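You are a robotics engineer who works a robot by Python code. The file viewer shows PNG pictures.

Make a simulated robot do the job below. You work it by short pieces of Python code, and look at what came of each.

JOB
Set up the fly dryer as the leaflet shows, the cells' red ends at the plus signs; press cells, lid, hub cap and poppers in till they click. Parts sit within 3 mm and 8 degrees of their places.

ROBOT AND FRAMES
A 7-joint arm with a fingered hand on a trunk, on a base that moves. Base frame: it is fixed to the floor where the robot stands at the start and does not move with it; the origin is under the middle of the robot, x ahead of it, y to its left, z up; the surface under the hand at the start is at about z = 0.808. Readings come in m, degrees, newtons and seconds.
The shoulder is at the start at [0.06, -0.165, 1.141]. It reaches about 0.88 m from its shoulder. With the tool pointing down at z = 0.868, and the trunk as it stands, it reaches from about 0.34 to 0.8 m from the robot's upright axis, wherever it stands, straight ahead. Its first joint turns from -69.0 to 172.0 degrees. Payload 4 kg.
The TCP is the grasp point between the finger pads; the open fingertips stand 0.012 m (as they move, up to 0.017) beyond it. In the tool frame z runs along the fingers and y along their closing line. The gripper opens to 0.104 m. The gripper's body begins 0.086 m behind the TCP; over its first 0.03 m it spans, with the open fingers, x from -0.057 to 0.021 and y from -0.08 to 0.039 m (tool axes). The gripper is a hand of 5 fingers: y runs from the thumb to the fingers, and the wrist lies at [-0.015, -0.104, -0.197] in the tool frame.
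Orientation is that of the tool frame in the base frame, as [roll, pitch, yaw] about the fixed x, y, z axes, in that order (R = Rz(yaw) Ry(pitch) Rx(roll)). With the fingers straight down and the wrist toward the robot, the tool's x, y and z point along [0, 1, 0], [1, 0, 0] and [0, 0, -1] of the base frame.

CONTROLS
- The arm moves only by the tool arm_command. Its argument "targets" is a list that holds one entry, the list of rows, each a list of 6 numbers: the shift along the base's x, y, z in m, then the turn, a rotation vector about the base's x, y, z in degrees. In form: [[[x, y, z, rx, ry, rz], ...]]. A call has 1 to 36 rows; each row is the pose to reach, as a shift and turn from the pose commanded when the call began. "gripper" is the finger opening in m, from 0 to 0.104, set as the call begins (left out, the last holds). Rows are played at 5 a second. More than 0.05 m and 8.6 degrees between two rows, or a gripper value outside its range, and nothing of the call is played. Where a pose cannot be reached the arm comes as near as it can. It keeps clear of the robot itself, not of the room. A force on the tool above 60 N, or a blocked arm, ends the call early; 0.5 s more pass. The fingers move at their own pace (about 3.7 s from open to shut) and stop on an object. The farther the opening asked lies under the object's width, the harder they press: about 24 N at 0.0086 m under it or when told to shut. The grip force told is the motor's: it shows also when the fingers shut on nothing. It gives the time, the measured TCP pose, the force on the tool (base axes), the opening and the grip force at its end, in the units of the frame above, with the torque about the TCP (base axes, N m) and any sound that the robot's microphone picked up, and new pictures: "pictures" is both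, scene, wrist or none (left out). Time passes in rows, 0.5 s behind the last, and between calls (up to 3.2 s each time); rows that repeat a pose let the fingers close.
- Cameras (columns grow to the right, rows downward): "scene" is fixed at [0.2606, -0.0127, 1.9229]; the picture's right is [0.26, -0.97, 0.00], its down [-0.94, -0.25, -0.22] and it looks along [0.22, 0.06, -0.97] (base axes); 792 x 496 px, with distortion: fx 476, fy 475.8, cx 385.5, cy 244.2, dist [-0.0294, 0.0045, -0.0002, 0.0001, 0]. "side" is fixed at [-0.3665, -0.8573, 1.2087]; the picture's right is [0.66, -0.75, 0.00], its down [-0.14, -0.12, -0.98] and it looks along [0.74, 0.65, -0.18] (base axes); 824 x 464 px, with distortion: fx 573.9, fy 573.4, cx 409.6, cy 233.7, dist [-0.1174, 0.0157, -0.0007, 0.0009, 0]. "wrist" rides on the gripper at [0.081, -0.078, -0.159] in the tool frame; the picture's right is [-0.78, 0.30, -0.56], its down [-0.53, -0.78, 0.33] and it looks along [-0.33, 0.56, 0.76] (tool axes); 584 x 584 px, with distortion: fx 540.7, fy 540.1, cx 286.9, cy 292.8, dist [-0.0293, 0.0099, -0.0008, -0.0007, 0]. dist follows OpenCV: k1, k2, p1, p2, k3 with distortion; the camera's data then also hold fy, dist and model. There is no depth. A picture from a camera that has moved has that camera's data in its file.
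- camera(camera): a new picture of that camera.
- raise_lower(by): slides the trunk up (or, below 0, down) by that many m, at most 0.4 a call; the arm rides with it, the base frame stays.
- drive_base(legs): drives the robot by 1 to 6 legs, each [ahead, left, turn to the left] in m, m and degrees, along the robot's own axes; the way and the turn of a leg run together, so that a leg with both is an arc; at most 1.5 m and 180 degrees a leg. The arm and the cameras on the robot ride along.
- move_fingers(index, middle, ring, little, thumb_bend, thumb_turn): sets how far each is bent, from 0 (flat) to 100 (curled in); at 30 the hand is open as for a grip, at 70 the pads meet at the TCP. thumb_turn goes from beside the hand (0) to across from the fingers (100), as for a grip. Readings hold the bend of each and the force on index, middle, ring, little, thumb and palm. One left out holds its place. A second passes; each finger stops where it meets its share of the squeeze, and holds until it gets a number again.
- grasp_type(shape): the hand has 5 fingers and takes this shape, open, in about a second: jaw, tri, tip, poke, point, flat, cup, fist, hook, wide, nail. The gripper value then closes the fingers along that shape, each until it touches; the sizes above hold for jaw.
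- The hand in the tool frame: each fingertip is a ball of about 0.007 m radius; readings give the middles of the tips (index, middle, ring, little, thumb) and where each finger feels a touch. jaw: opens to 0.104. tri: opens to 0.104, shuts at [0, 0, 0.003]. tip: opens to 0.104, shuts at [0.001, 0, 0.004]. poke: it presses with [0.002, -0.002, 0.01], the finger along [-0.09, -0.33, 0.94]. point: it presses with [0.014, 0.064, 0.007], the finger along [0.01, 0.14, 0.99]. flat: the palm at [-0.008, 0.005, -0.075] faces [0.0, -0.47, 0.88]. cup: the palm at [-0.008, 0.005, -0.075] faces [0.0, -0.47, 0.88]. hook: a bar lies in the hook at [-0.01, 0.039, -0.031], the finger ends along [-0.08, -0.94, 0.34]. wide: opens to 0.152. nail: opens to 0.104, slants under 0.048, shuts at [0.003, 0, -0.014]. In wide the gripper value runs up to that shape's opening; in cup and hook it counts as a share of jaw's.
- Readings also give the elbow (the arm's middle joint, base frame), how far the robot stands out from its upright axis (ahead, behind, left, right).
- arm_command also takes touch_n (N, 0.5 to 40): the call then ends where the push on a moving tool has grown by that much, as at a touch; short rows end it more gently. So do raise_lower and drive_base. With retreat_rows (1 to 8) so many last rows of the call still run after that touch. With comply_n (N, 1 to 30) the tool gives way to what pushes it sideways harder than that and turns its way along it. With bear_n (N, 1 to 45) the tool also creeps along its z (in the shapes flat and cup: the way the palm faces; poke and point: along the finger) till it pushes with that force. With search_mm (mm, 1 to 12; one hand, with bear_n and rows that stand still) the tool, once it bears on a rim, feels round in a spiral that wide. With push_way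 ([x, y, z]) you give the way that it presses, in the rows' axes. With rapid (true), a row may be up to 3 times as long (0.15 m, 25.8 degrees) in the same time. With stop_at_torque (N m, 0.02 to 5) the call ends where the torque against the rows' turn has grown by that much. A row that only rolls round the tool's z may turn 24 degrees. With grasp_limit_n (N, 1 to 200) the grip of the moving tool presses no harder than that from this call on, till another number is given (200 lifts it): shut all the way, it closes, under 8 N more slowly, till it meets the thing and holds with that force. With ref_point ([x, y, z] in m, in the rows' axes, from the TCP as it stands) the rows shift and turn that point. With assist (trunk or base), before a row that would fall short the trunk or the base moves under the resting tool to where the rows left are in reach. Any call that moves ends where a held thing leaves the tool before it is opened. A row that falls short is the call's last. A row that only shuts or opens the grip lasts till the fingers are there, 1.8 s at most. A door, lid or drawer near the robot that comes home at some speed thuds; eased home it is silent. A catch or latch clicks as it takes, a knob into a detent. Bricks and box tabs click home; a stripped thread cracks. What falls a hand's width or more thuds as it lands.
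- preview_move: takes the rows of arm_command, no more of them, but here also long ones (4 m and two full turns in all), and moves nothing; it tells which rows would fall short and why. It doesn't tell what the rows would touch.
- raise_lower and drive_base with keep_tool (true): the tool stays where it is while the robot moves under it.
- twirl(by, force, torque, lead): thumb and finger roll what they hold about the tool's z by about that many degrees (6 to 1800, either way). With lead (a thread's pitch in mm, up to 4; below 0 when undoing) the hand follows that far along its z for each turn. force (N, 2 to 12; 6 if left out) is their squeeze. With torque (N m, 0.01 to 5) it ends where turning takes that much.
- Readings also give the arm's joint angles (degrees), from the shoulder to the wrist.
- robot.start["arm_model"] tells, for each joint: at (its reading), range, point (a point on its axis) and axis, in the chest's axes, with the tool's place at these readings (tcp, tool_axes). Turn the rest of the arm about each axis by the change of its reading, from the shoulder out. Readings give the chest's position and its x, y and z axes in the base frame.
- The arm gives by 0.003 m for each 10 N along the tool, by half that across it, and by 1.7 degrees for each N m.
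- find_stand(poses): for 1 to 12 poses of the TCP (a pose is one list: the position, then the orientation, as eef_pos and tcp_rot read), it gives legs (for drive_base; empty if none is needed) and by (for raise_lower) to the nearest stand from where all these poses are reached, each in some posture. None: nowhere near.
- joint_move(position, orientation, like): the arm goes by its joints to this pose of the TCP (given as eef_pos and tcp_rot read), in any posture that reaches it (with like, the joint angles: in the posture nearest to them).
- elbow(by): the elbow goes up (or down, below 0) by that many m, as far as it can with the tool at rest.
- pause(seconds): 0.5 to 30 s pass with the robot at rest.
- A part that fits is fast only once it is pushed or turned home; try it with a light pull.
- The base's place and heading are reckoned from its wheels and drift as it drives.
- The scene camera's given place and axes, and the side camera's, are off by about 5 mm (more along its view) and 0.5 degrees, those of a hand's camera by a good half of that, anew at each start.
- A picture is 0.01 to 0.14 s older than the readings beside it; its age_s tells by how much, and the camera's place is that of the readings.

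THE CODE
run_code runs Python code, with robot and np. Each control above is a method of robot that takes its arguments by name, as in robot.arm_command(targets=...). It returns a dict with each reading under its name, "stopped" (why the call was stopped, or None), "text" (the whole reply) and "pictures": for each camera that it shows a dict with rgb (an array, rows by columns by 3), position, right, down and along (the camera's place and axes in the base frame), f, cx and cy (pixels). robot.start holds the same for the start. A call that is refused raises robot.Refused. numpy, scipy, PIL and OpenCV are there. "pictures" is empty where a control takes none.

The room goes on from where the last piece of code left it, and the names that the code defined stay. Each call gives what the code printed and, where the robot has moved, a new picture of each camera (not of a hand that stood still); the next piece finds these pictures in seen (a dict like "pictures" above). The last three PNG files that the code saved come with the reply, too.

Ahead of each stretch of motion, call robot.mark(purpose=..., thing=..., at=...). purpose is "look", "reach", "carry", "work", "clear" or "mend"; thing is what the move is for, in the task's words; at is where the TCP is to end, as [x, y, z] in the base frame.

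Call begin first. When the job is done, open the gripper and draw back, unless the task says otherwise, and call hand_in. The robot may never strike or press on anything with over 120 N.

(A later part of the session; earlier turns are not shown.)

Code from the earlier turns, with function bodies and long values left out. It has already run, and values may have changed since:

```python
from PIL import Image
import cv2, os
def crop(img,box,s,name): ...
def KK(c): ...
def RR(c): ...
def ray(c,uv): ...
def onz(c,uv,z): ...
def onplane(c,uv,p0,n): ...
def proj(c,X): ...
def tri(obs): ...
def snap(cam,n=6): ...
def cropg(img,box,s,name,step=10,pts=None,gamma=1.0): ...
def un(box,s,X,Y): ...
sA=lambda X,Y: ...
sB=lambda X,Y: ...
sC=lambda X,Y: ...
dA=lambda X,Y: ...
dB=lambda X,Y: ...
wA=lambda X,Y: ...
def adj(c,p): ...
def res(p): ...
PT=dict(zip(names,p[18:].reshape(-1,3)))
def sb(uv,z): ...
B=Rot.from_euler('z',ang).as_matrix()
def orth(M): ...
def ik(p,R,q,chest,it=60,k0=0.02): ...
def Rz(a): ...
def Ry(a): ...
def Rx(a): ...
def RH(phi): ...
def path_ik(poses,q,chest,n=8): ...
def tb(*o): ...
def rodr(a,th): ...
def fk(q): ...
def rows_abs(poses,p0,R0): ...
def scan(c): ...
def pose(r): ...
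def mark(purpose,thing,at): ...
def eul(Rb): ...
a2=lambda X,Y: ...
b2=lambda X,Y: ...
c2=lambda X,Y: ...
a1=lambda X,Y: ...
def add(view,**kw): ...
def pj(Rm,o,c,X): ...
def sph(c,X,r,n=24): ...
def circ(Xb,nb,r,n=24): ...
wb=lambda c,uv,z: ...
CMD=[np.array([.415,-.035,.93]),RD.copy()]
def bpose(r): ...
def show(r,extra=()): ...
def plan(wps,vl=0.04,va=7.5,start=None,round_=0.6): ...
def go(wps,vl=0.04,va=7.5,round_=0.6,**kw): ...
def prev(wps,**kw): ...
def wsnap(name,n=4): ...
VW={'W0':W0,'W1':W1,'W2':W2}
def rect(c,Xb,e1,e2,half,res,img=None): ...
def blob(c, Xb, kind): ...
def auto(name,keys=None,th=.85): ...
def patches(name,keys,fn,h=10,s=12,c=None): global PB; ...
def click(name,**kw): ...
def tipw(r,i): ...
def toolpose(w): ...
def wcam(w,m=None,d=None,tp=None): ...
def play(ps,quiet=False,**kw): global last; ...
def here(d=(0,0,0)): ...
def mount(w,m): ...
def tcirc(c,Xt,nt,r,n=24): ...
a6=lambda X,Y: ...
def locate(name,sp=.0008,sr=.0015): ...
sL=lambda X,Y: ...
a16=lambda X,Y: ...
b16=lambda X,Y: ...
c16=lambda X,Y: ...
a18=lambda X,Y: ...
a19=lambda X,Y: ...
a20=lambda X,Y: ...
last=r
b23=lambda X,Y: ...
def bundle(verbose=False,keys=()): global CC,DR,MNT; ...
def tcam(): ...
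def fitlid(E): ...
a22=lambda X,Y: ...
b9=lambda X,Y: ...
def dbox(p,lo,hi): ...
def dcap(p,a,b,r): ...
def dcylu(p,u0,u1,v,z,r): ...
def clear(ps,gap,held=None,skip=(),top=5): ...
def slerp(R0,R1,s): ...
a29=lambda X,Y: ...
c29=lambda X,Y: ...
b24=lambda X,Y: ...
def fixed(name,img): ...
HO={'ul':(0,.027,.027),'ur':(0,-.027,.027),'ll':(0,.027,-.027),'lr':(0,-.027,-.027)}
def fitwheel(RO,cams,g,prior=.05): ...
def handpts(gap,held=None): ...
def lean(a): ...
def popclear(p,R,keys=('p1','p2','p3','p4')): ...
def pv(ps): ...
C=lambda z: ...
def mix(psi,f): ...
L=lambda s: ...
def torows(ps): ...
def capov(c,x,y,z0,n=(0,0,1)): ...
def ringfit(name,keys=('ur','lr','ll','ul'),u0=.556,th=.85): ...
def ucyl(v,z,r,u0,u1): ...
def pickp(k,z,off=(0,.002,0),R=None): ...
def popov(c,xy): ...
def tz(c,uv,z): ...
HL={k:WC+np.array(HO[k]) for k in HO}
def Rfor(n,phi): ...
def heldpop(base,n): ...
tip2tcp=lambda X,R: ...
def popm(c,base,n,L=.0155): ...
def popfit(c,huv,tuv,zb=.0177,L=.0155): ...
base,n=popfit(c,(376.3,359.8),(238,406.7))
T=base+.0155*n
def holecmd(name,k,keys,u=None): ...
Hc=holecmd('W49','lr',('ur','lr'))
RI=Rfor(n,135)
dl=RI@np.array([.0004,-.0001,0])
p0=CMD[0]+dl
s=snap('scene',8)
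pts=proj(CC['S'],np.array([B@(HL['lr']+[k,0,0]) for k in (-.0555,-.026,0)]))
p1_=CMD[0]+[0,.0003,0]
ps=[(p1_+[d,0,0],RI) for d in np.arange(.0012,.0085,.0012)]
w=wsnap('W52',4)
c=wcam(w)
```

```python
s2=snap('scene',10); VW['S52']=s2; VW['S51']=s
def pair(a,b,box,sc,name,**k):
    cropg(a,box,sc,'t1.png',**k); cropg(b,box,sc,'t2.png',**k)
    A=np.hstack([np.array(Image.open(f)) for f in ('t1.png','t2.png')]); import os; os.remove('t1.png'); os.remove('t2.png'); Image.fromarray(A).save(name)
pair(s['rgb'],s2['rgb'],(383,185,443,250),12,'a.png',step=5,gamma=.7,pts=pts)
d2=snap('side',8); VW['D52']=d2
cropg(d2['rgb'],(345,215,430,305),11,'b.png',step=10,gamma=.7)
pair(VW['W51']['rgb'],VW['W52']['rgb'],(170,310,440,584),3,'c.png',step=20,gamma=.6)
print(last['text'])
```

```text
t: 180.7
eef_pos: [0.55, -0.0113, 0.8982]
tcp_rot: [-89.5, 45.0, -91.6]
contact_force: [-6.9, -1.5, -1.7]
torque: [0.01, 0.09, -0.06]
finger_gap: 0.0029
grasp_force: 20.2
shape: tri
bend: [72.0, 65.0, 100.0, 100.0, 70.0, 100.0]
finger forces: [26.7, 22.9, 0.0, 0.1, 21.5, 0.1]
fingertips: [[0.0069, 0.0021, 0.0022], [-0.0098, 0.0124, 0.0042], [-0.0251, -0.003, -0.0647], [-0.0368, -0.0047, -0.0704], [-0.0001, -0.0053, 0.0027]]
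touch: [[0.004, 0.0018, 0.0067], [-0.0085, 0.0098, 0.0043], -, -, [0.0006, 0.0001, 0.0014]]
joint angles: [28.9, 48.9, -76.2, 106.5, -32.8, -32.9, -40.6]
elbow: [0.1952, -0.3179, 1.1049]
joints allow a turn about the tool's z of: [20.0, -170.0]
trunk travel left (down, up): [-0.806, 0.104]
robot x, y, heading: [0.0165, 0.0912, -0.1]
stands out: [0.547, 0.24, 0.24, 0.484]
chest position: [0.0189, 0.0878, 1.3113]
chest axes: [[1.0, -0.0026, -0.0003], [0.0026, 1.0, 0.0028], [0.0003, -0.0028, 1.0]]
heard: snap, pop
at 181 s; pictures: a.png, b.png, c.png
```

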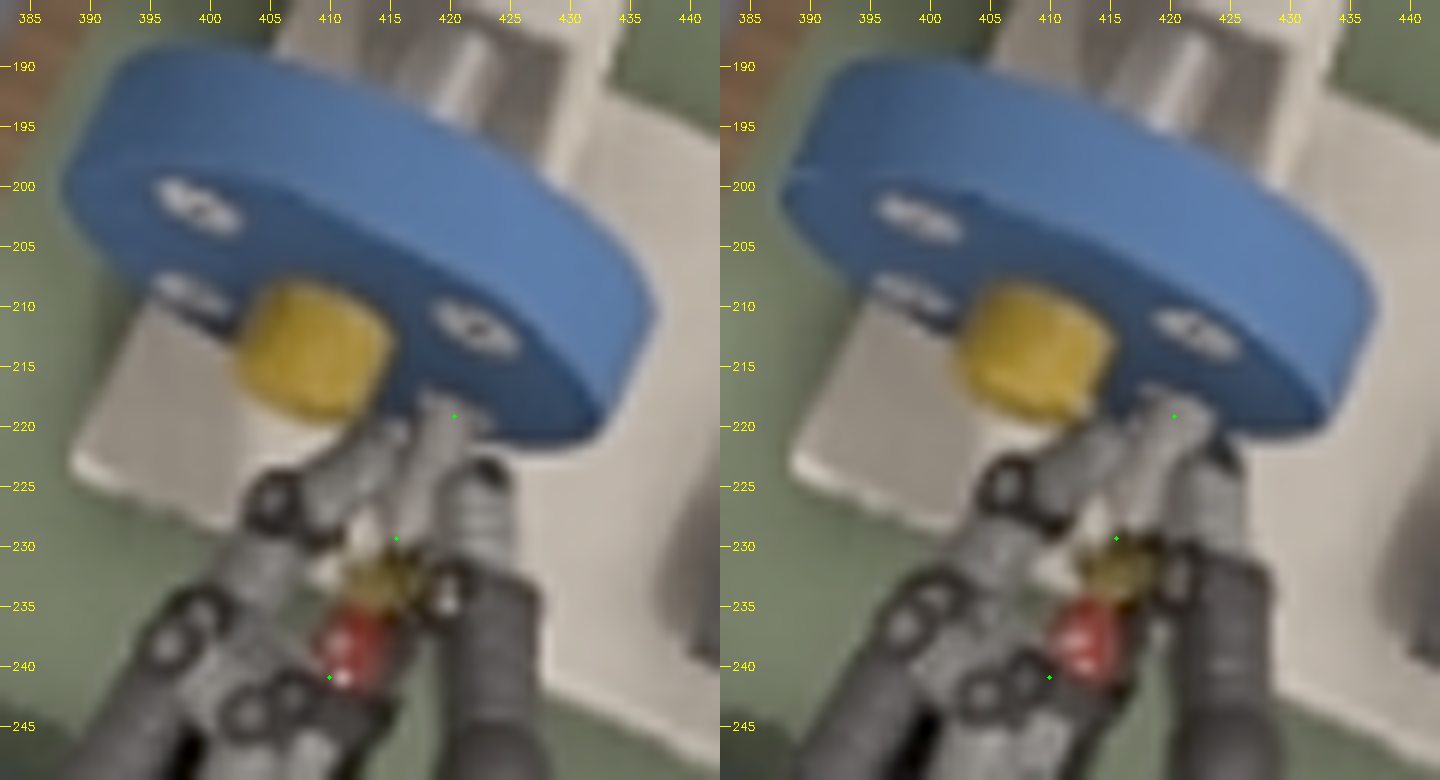

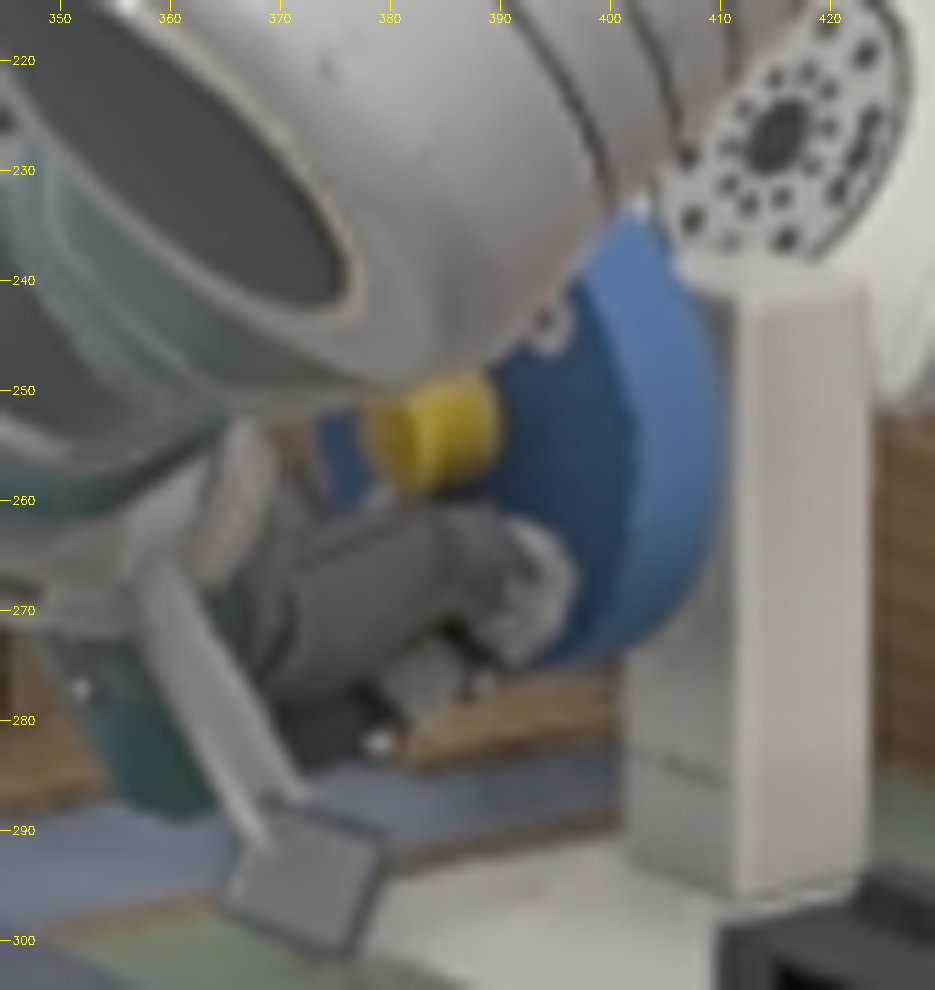

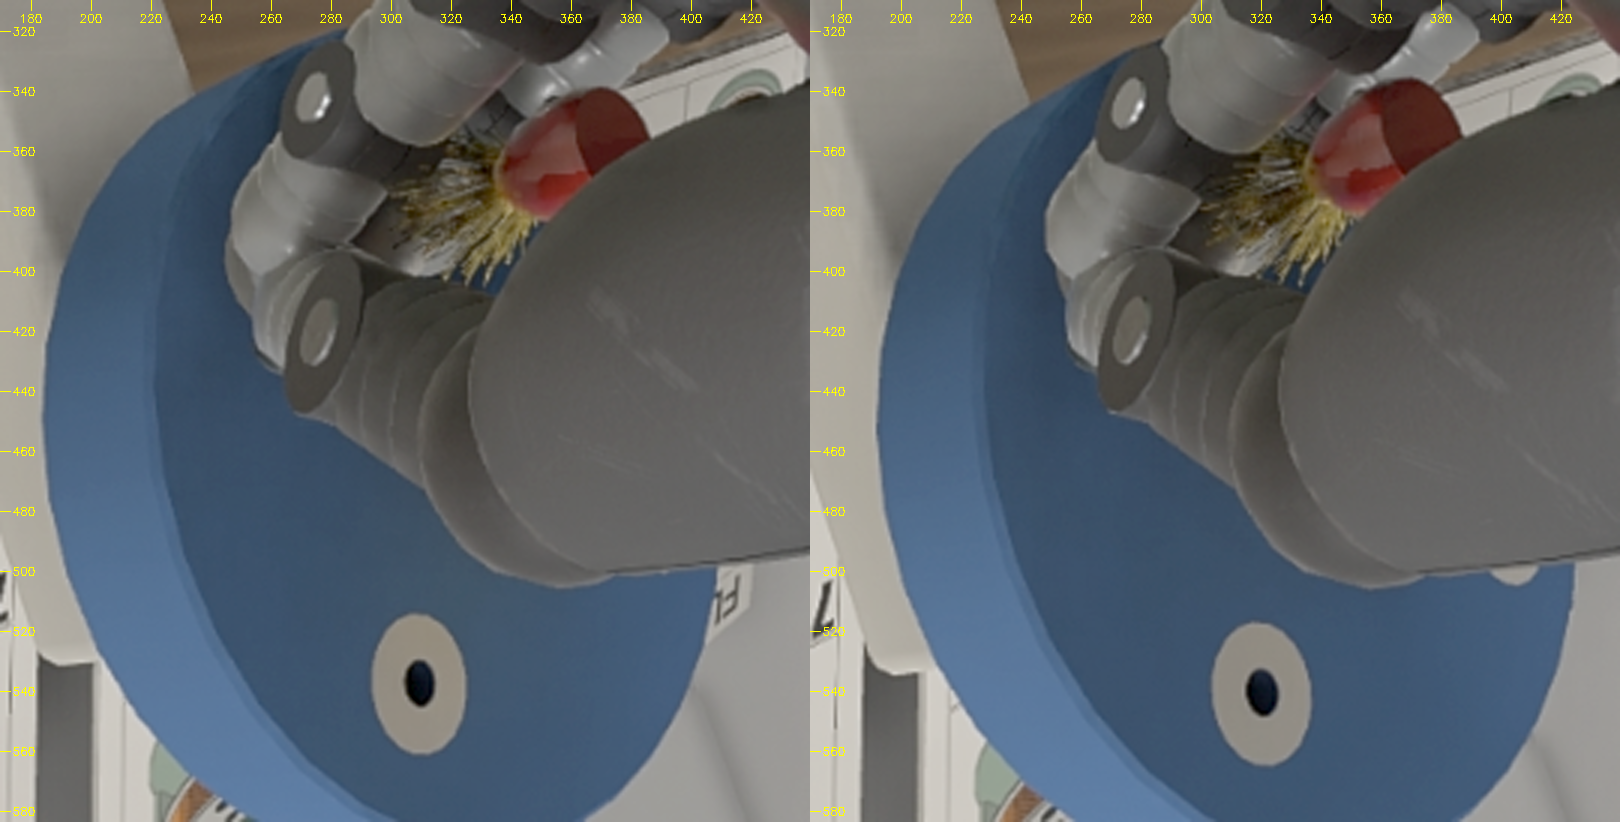

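```python
def yel(img,box):
    x0,y0,x1,y1=box; a=img[y0:y1,x0:x1].astype(float); f=np.clip(((a[...,0]+a[...,1])/2-a[...,2]-25)/40,0,1); Y,X=np.mgrid[y0:y1,x0:x1]; return np.round([(f*X).sum()/f.sum(),(f*Y).sum()/f.sum(),f.sum()],3)
for k in ('S49','S51','S52'): print(k,yel(VW[k]['rgb'],(398,203,420,223)))
def shift(a,b,box):
    x0,y0,x1,y1=box; A=a[y0:y1,x0:x1].astype(np.float32)
    def f(d):
        Bq=cv2.warpAffine(b.astype(np.float32),np.float32([[1,0,x0+d[0]],[0,1,y0+d[1]]]),(x1-x0,y1-y0),flags=cv2.INTER_CUBIC|cv2.WARP_INVERSE_MAP); return ((Bq*A.mean()/Bq.mean()-A)**2).mean()
    g=np.arange(-1.5,1.51,1/16); E=np.array([[f((x,y)) for x in g] for y in g]); j,i=np.unravel_index(E.argmin(),E.shape); return g[i],g[j],round(float(E.min())**.5,1)
print('cap front',shift(VW['S51']['rgb'],VW['S52']['rgb'],(401,213,410,221)),shift(VW['S49']['rgb'],VW['S52']['rgb'],(401,213,410,221)))
print('ul',shift(VW['S51']['rgb'],VW['S52']['rgb'],(394,198,405,206)),'ur',shift(VW['S51']['rgb'],VW['S52']['rgb'],(417,208,428,216)))
print('D cap',shift(VW['D47']['rgb'],VW['D52']['rgb'],(376,251,392,260)))
pair(VW['D47']['rgb'],VW['D52']['rgb'],(365,235,405,270),18,'a.png',step=5,gamma=.7)
```

```text
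S49 [408.382 214.578  99.3  ]
S51 [408.39  214.491  98.812]
S52 [408.487 214.581  96.55 ]
cap front (np.float64(0.25), np.float64(0.125), 9.0) (np.float64(-0.625), np.float64(-0.4375), 18.7)
ul (np.float64(0.0625), np.float64(1.0625), 7.3) ur (np.float64(-0.125), np.float64(0.375), 7.4)
D cap (np.float64(0.125), np.float64(0.875), 13.9)
at 181 s; pictures: a.png
```

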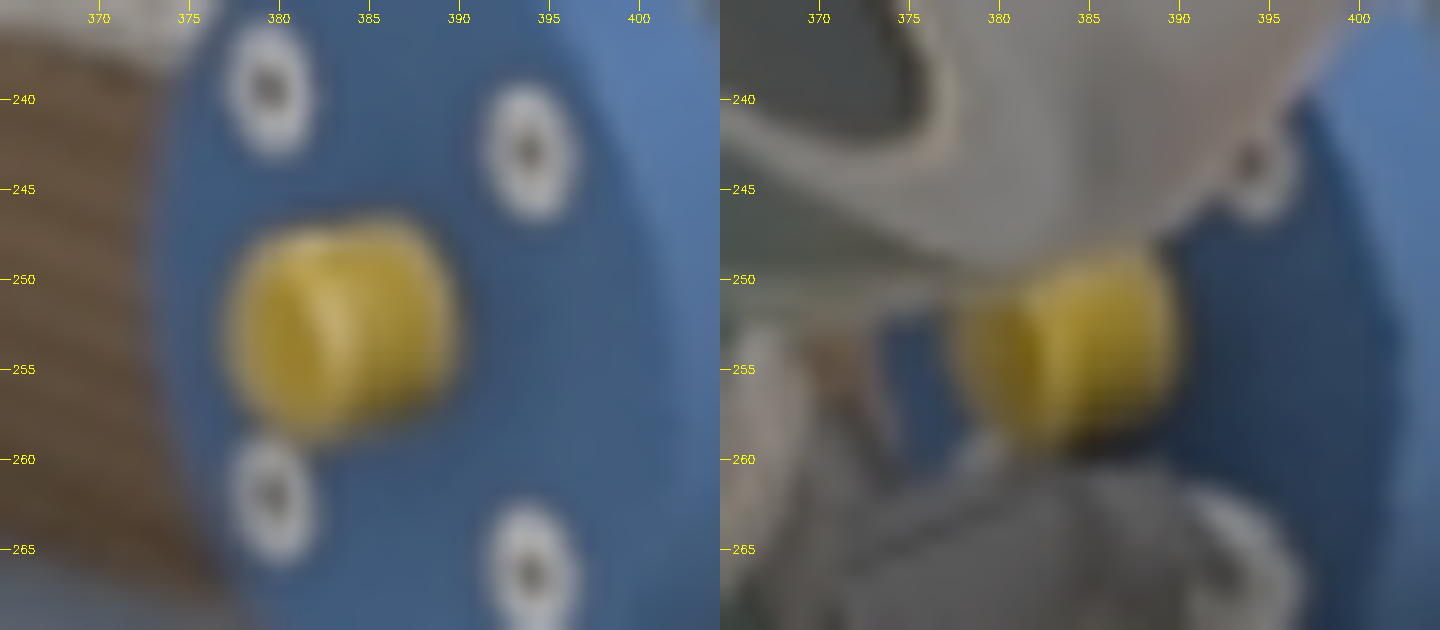

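```python
mark('work','popper',np.r_[.537,CMD[0][1:]])
ps=[(np.r_[u,CMD[0][1:]],RI) for u in (.545,.542,.540,.5385,.537,.537,.537)]
r=play(ps); print('mean F',B.T@np.array(r['mean force']))
w=wsnap('W53',4); c=wcam(w); VW['S53']=snap('scene',10); VW['D53']=snap('side',8)
pair(VW['S52']['rgb'],VW['S53']['rgb'],(383,185,443,250),12,'a.png',step=5,gamma=.7,pts=pts)
pair(VW['D47']['rgb'],VW['D53']['rgb'],(365,235,405,270),18,'b.png',step=5,gamma=.7)
pair(VW['W51']['rgb'],VW['W53']['rgb'],(170,310,440,584),3,'c.png',step=20,gamma=.6)
for k in ('S51','S52','S53'): print(k,yel(VW[k]['rgb'],(398,203,420,223)))
print('ul',shift(VW['S51']['rgb'],VW['S53']['rgb'],(394,198,405,206)),'ur',shift(VW['S51']['rgb'],VW['S53']['rgb'],(417,208,428,216)))
```

```text
t 182.4 p [0.5349 0.0922 0.8995] dp [-0.0021  0.0017 -0.0007] dR [0.  0.3 0. ] F [ 1.1 -0.3  0. ] T [-0.03  0.03 -0.01] gap 0.0023 gf 14.0 stopped None
  q [27.7, 49.1, -76.0, 107.8, -34.0, -33.9, -40.5] elbow [ 0.2464 -0.2803  1.1048] tips [0.0087, 0.0018, 0.0017] [-0.0097, 0.0136, 0.0055] [0.0004, -0.005, 0.0016] ff [0.1, 14.1, 0.1, 0.1, 14.3, 0.0] bend [71.0, 65.0, 100.0, 100.0, 70.0, 100.0]
  > mean force: [-0.09, -0.36, -0.43]
  > touch: [-, [-0.007, 0.0098, 0.0037], -, -, [0.0021, -0.0007, 0.0018]]
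  > joints allow a turn about the tool's z of: [20.0, -160.0]
  > heard: thud
mean F [-0.023  -0.3704 -0.43  ]
S51 [408.39  214.491  98.812]
S52 [408.487 214.581  96.55 ]
code110:2: RuntimeWarning: invalid value encountered in scalar divide
  x0,y0,x1,y1=box; a=img[y0:y1,x0:x1].astype(float); f=np.clip(((a[...,0]+a[...,1])/2-a[...,2]-25)/40,0,1); Y,X=np.mgrid[y0:y1,x0:x1]; return np.round([(f*X).sum()/f.sum(),(f*Y).sum()/f.sum(),f.sum()],3)
S53 [nan nan  0.]
ul (np.float64(-0.75), np.float64(1.5), 10.2) ur (np.float64(-1.0625), np.float64(1.5), 9.9)
at 183 s; pictures: scene, wrist, side, a.png, b.png, c.png
```

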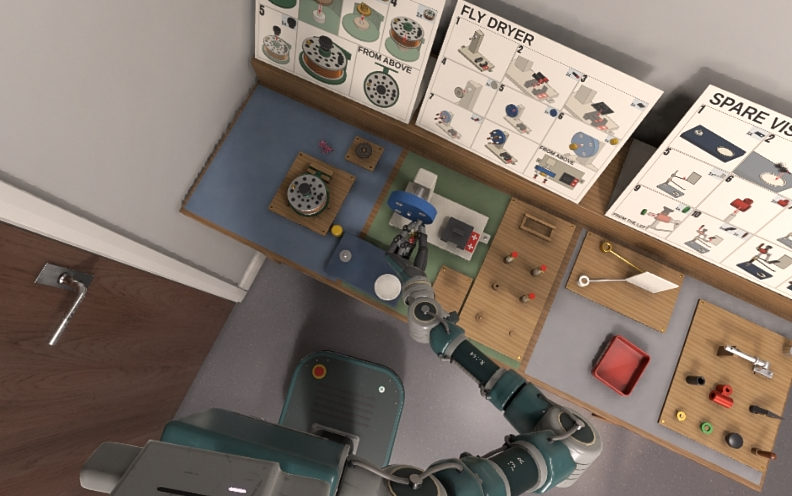

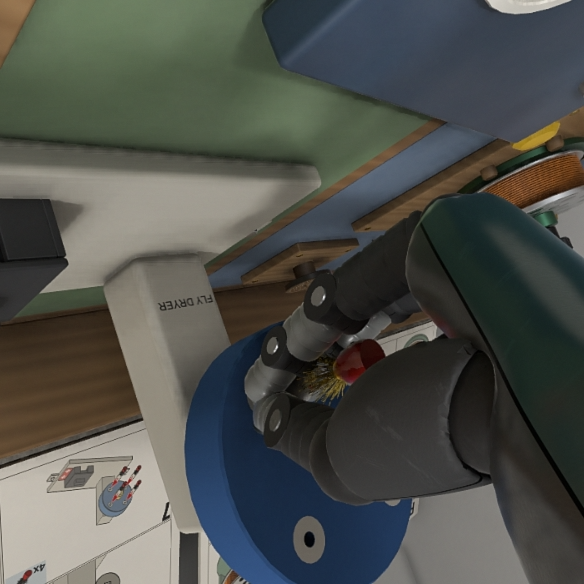

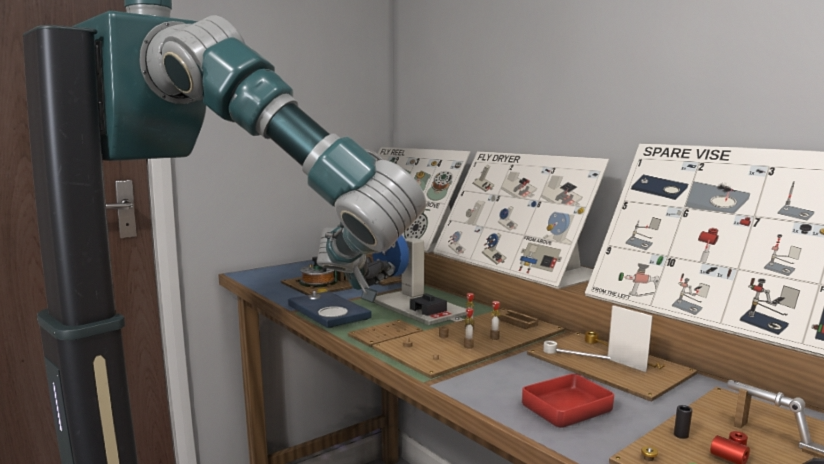

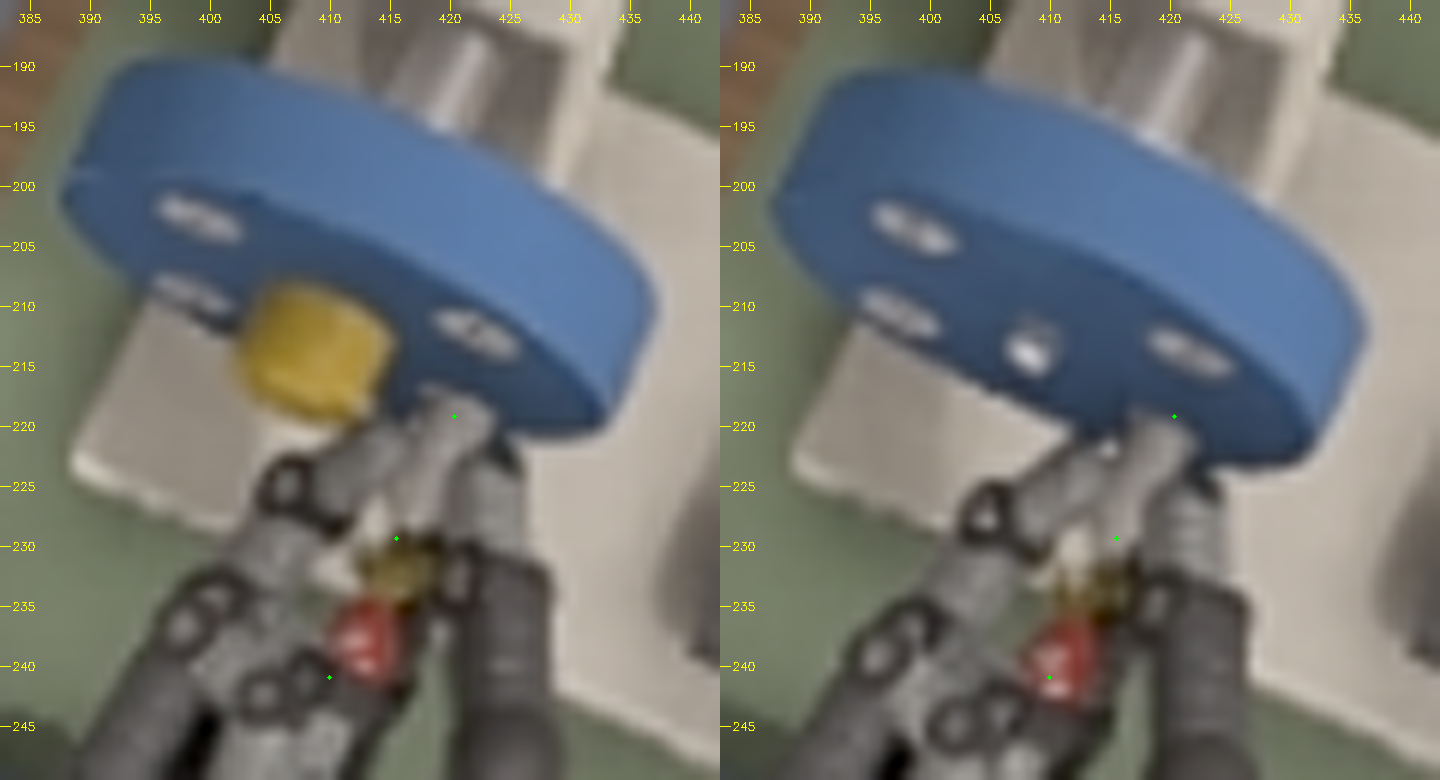

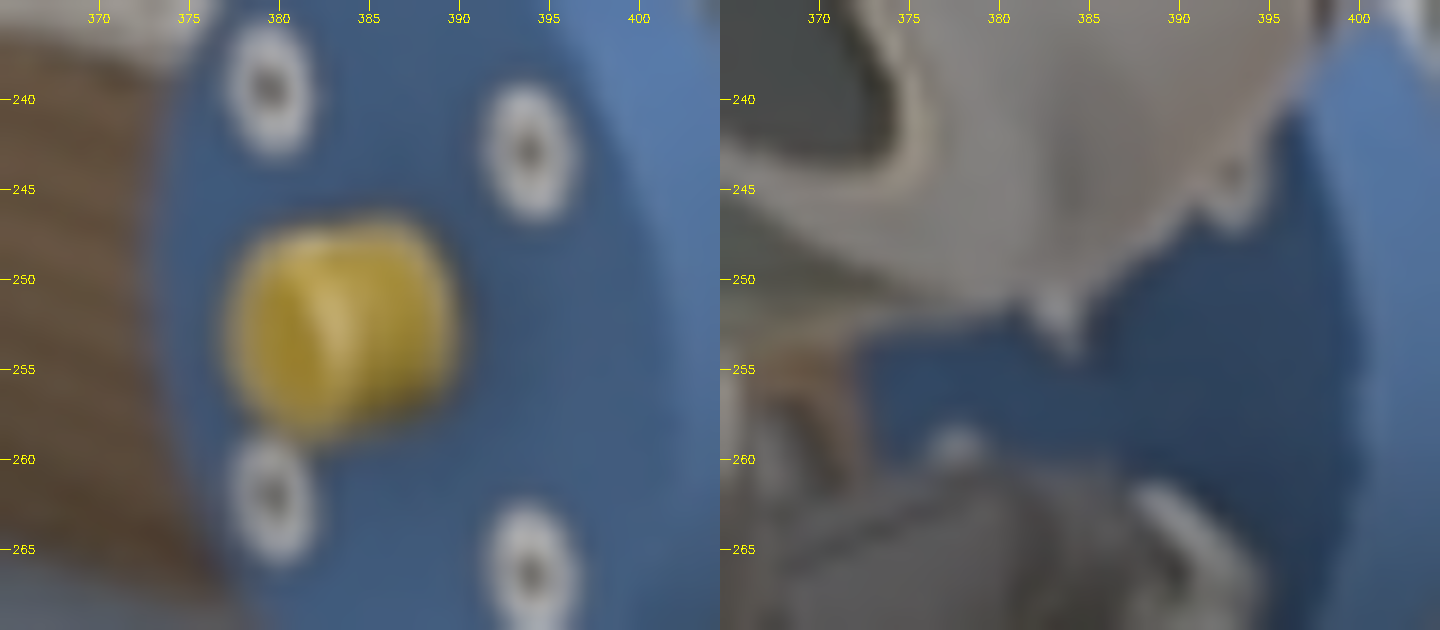

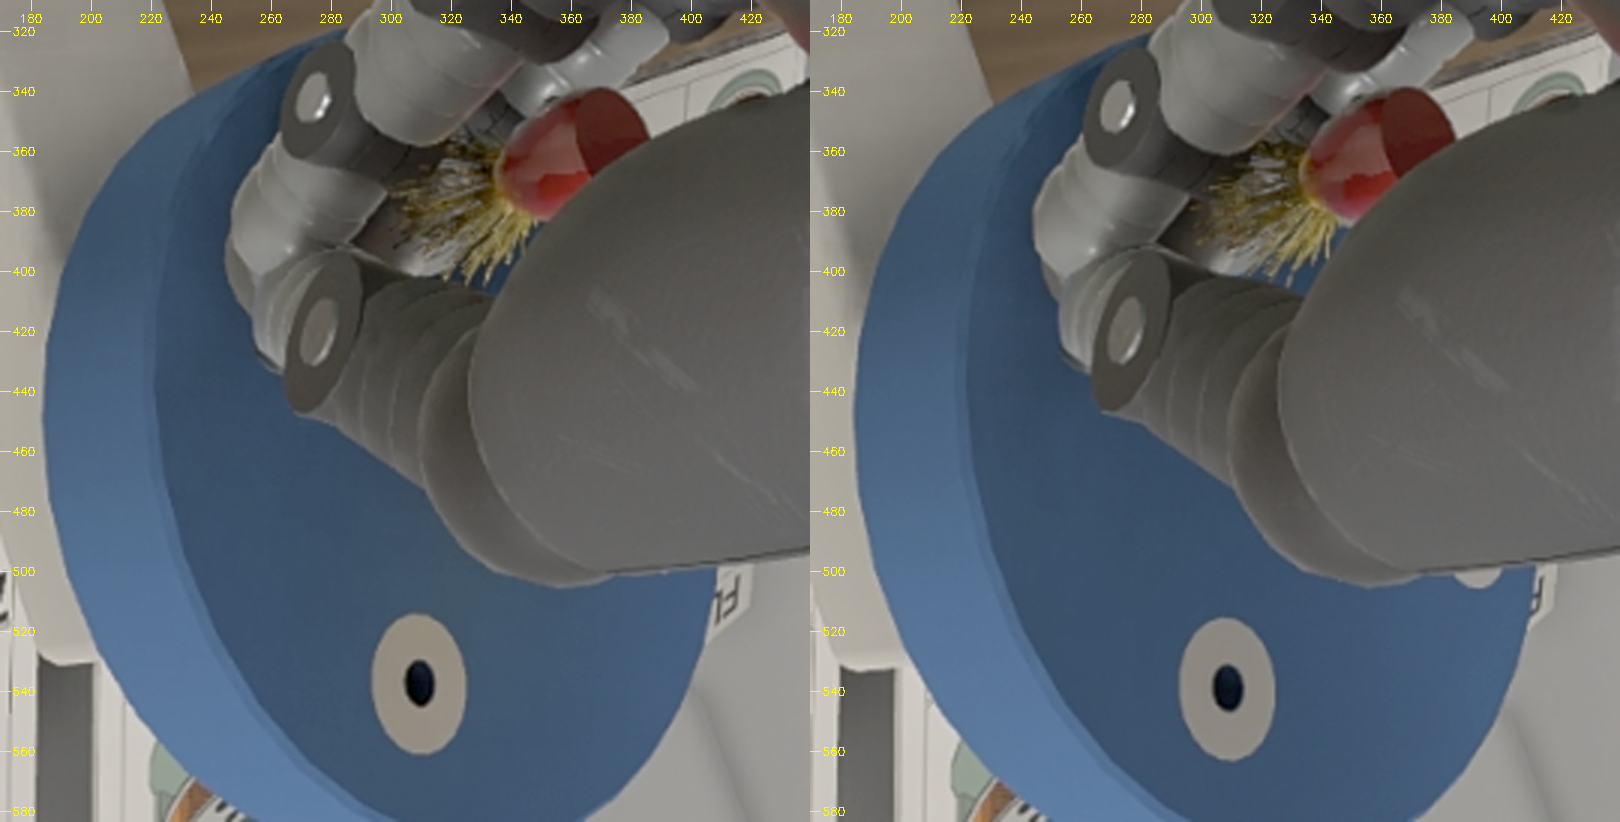

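```python
mark('mend','wheel',np.r_[.5412,CMD[0][1:]])
r=play([(np.r_[u,CMD[0][1:]],RI) for u in (.5385,.540,.5412)],touch_n=4)
pe=np.r_[.480,CMD[0][1:]]+(RI@np.array([-.003,.002,0]))*[0,1,1]
mark('clear','popper',pe)
r=play([here()]+plan([(np.r_[.528,pe[1:]],RI,.008),(pe,RI,.016)],round_=.4),gripper=.028)
w=wsnap('W54',4); c=wcam(w); VW['S54']=snap('scene',10); VW['D54']=snap('side',8)
cropg(VW['S54']['rgb'],(305,200,375,265),15,'a.png',step=5,gamma=.8)
cropg(w['rgb'],(100,330,400,584),4,'b.png',step=20,gamma=.7)
ringfit('W54')
```

```text
t 183.5 p [0.5377 0.0903 0.9004] dp [-0.0035 -0.0002  0.0002] dR [0.  0.3 0. ] F [-0.4 -0.8 -0.2] T [0.01 0.02 0.  ] gap 0.0016 gf 13.5 stopped None
  q [28.2, 49.1, -75.9, 107.4, -33.5, -33.5, -40.6] elbow [ 0.2473 -0.2784  1.1053] tips [0.008, 0.0018, 0.0033] [-0.0097, 0.0136, 0.0055] [0.0002, -0.0058, 0.0023] ff [0.0, 13.1, 0.0, 0.1, 13.9, 0.0] bend [71.0, 65.0, 100.0, 100.0, 70.0, 100.0]
  > touch: [-, [-0.0064, 0.0102, 0.004], -, -, [0.0019, -0.0009, 0.003]]
  > joints allow a turn about the tool's z of: [20.0, -160.0]
t 186.7 p [0.4775 0.0952 0.8996] dp [-0.0025  0.0012 -0.0013] dR [0.  0.3 0. ] F [-0.4  0.8 -0.3] T [-0.04 -0.01  0.02] gap 0.0279 gf 0.0 stopped None
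  q [22.5, 50.4, -77.9, 114.8, -39.6, -40.6, -39.6] elbow [ 0.2248 -0.2872  1.0988] tips [0.008, 0.0211, 0.004] [-0.0075, 0.0209, 0.0041] [-0.0003, -0.0219, 0.003] ff [0.0, 0.0, 0.0, 0.1, 0.0, 0.1] bend [59.0, 59.0, 95.0, 96.0, 59.0, 100.0]
  > joints allow a turn about the tool's z of: [20.0, -150.0]
W54 ur [202.1 546.4] 0.97 (31, 37)
W54 lr [175.2 423.7] 0.49 (-30, 33)
W54 ll [261.1 404. ] 0.66 (-23, -24)
W54 ul [288.1 509.3] 0.55 (38, -23)
 wheel [0.558  0.1218 0.9227] roll 0.0 sd [9244.2545 5733.1637 2323.0469] cost 0.0 tool [0.4779 0.0938 0.8999] wheel-tool [0.0801 0.0279 0.0228]
at 187 s; pictures: scene, wrist, side, a.png, b.png
```

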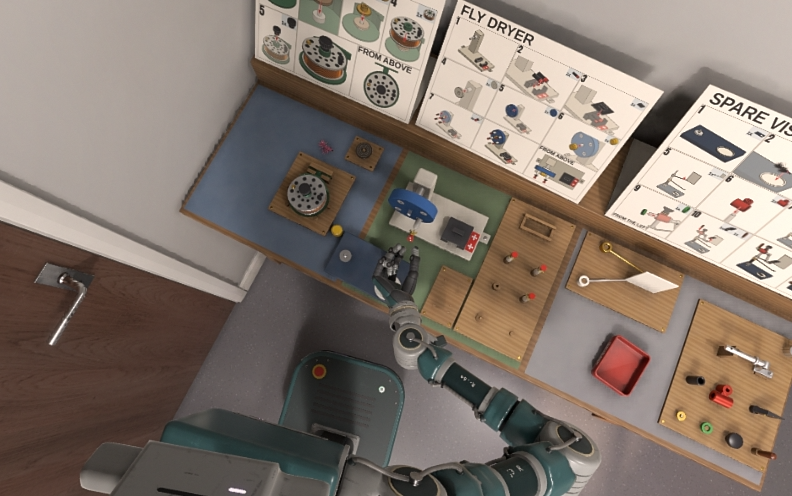

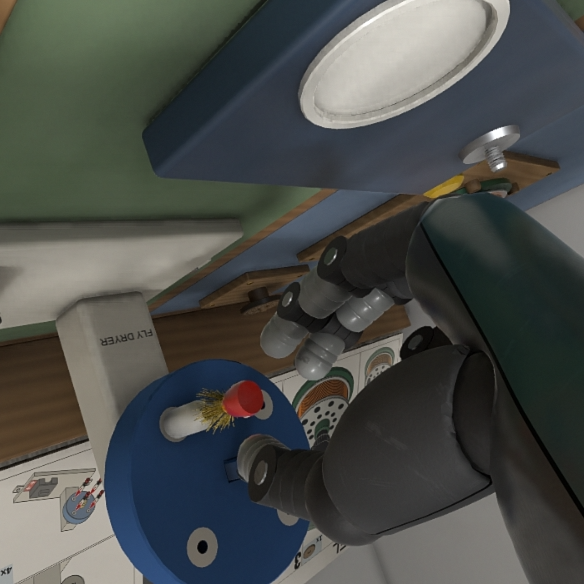

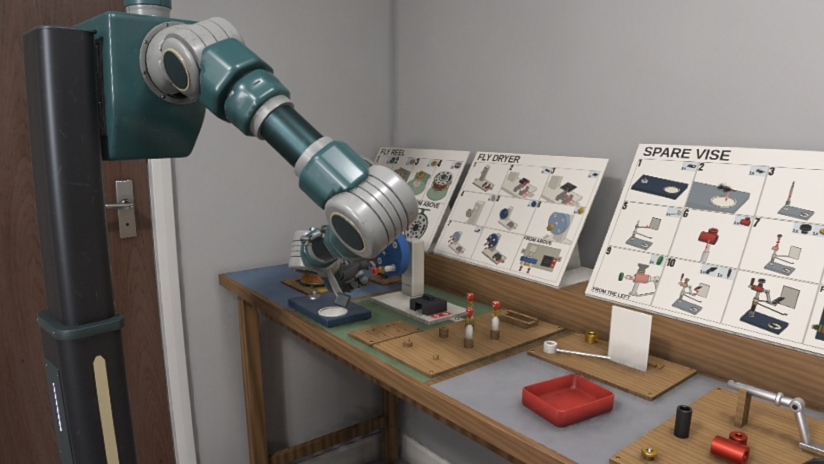

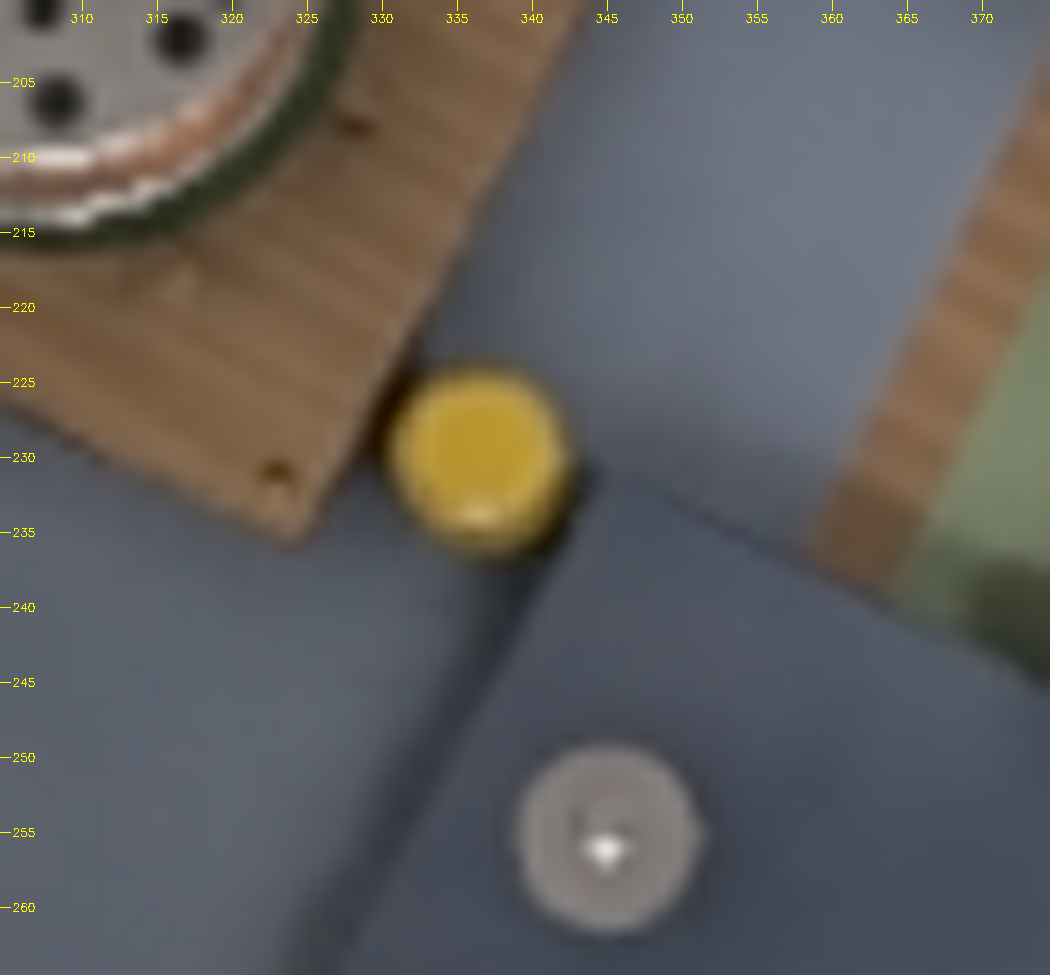

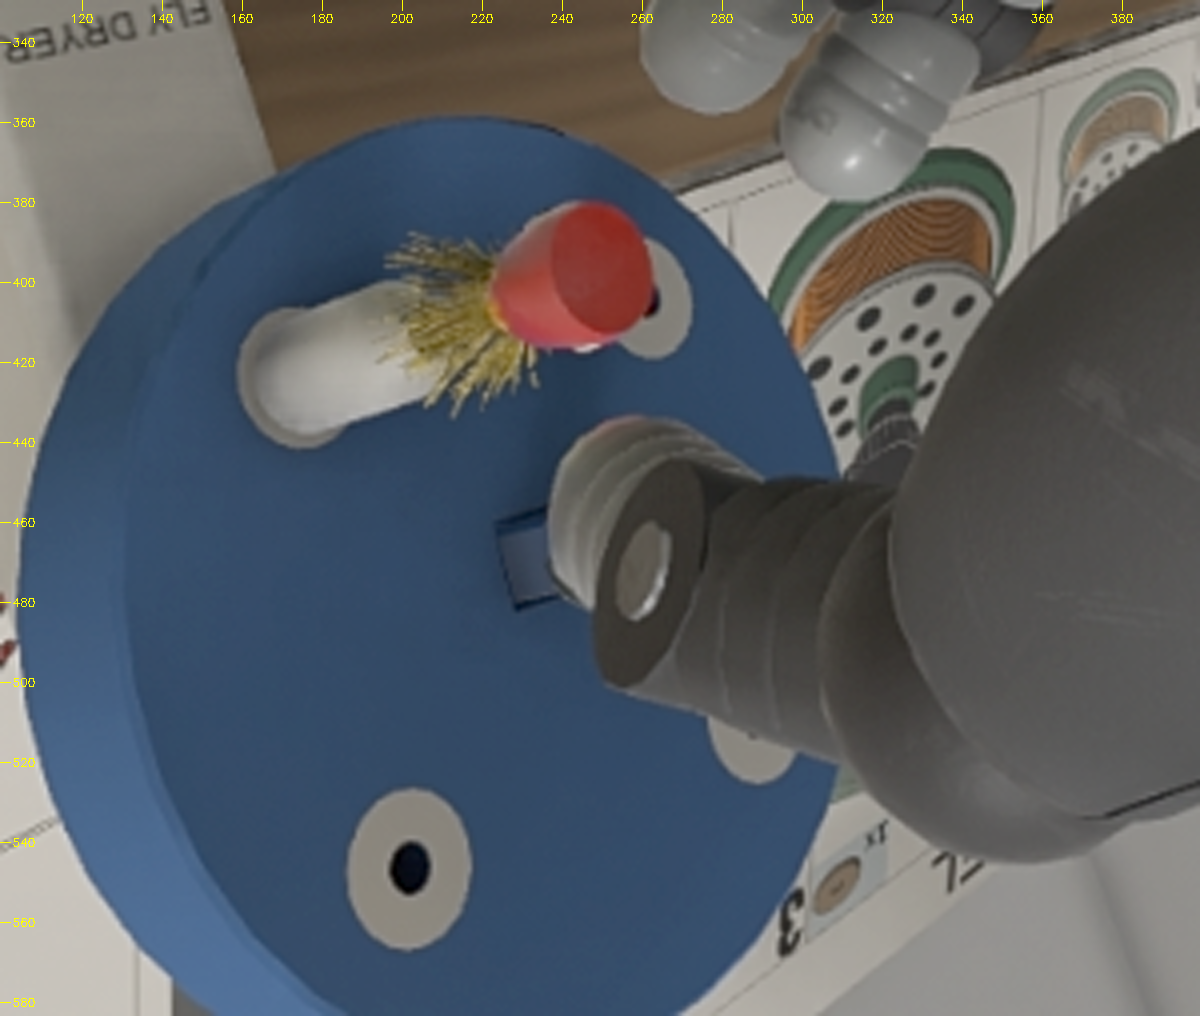

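```python
cropg(VW['W53']['rgb'],(470,90,584,180),10,'a.png',step=10,gamma=.7)
cropg(VW['W54']['rgb'],(380,110,584,220),6,'b.png',step=10,gamma=.7)
cropg(VW['W47']['rgb'],(230,0,584,200),4,'c.png',step=20,gamma=.7)
print({k:(B.T@v).round(4) for k,v in PT.items()})
```

```text
{'h_ul': array([ 0.6708, -0.1344,  0.8909]), 'h_ur': array([ 0.6705, -0.1884,  0.8913]), 'h_ll': array([ 0.6708, -0.1345,  0.837 ]), 'h_lr': array([ 0.6707, -0.1883,  0.8371]), 'h_c': array([ 0.671 , -0.1616,  0.8648]), 'p1': array([ 0.5775, -0.1262,  0.8821]), 'p2': array([ 0.5771, -0.1961,  0.8823]), 'p3': array([ 0.508 , -0.1259,  0.8823]), 'p4': array([ 0.5076, -0.1959,  0.8823]), 'cap': array([ 0.4697, -0.1852,  0.828 ]), 'spc': array([ 0.4229, -0.121 ,  0.8249]), 'b_fl': array([ 0.7251, -0.0847,  0.809 ]), 'b_fr': array([ 0.7247, -0.2383,  0.809 ]), 'b_nr': array([ 0.3811, -0.2375,  0.8089]), 'c_fr': array([ 0.4952, -0.0631,  0.809 ]), 'c_nr': array([ 0.3813, -0.0628,  0.8091]), 'v_nl': array([ 0.586 , -0.2841,  0.8089]), 'v_fl': array([ 0.7251, -0.2844,  0.809 ]), 'screwR': array([ 0.6082, -0.0582,  0.8068]), 'shaft': array([0.5448, 0.1236, 0.9259]), 'plusN': array([ 0.5708, -0.0334,  0.8132]), 'ring': array([ 0.6076, -0.306 ,  0.8247]), 'plusF': array([ 0.5958, -0.0335,  0.8132]), 'c_fl': array([0.4954, 0.0009, 0.809 ]), 'c_nl': array([0.3815, 0.0012, 0.809 ]), 'b_nl': array([ 0.3813, -0.0838,  0.8091]), 'k_fl': array([0.612 , 0.0389, 0.833 ]), 'k_fl2': array([0.6119, 0.0207, 0.8331]), 'k_fr2': array([ 0.611 , -0.0034,  0.8337]), 'k_fr': array([ 0.6116, -0.0216,  0.8333]), 'k_nr2': array([ 0.5552, -0.0036,  0.8331]), 'k_nl': array([0.5554, 0.0388, 0.8328]), 'kb_nl': array([0.5552, 0.0391, 0.8134]), 'kb_nl2': array([0.5551, 0.021 , 0.8134]), 'kb_nr2': array([ 0.555 , -0.0032,  0.8136]), 'kb_nr':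 array([ 0.5549, -0.0213,  0.8135]), 'k_nr': array([ 0.5551, -0.0215,  0.833 ]), 'k_nl2': array([0.5582, 0.0205, 0.8306]), 'screwL': array([0.6089, 0.1803, 0.8065]), 'r_nr': array([0.6523, 0.2713, 0.8085]), 'r_fr': array([0.7071, 0.2712, 0.8075]), 'r_fl': array([0.707 , 0.3351, 0.808 ]), 'sh_l': array([0.5464, 0.1269, 0.9322]), 'sh_r': array([0.5477, 0.1195, 0.9301]), 'rt_br': array([0.5889, 0.1195, 0.922 ]), 'rt_tr': array([0.5888, 0.1196, 0.9298]), 's_tr': array([0.5475, 0.1199, 0.9297]), 's_tl': array([0.5472, 0.1274, 0.9299])}
at 187 s; pictures: a.png, b.png, c.png
```

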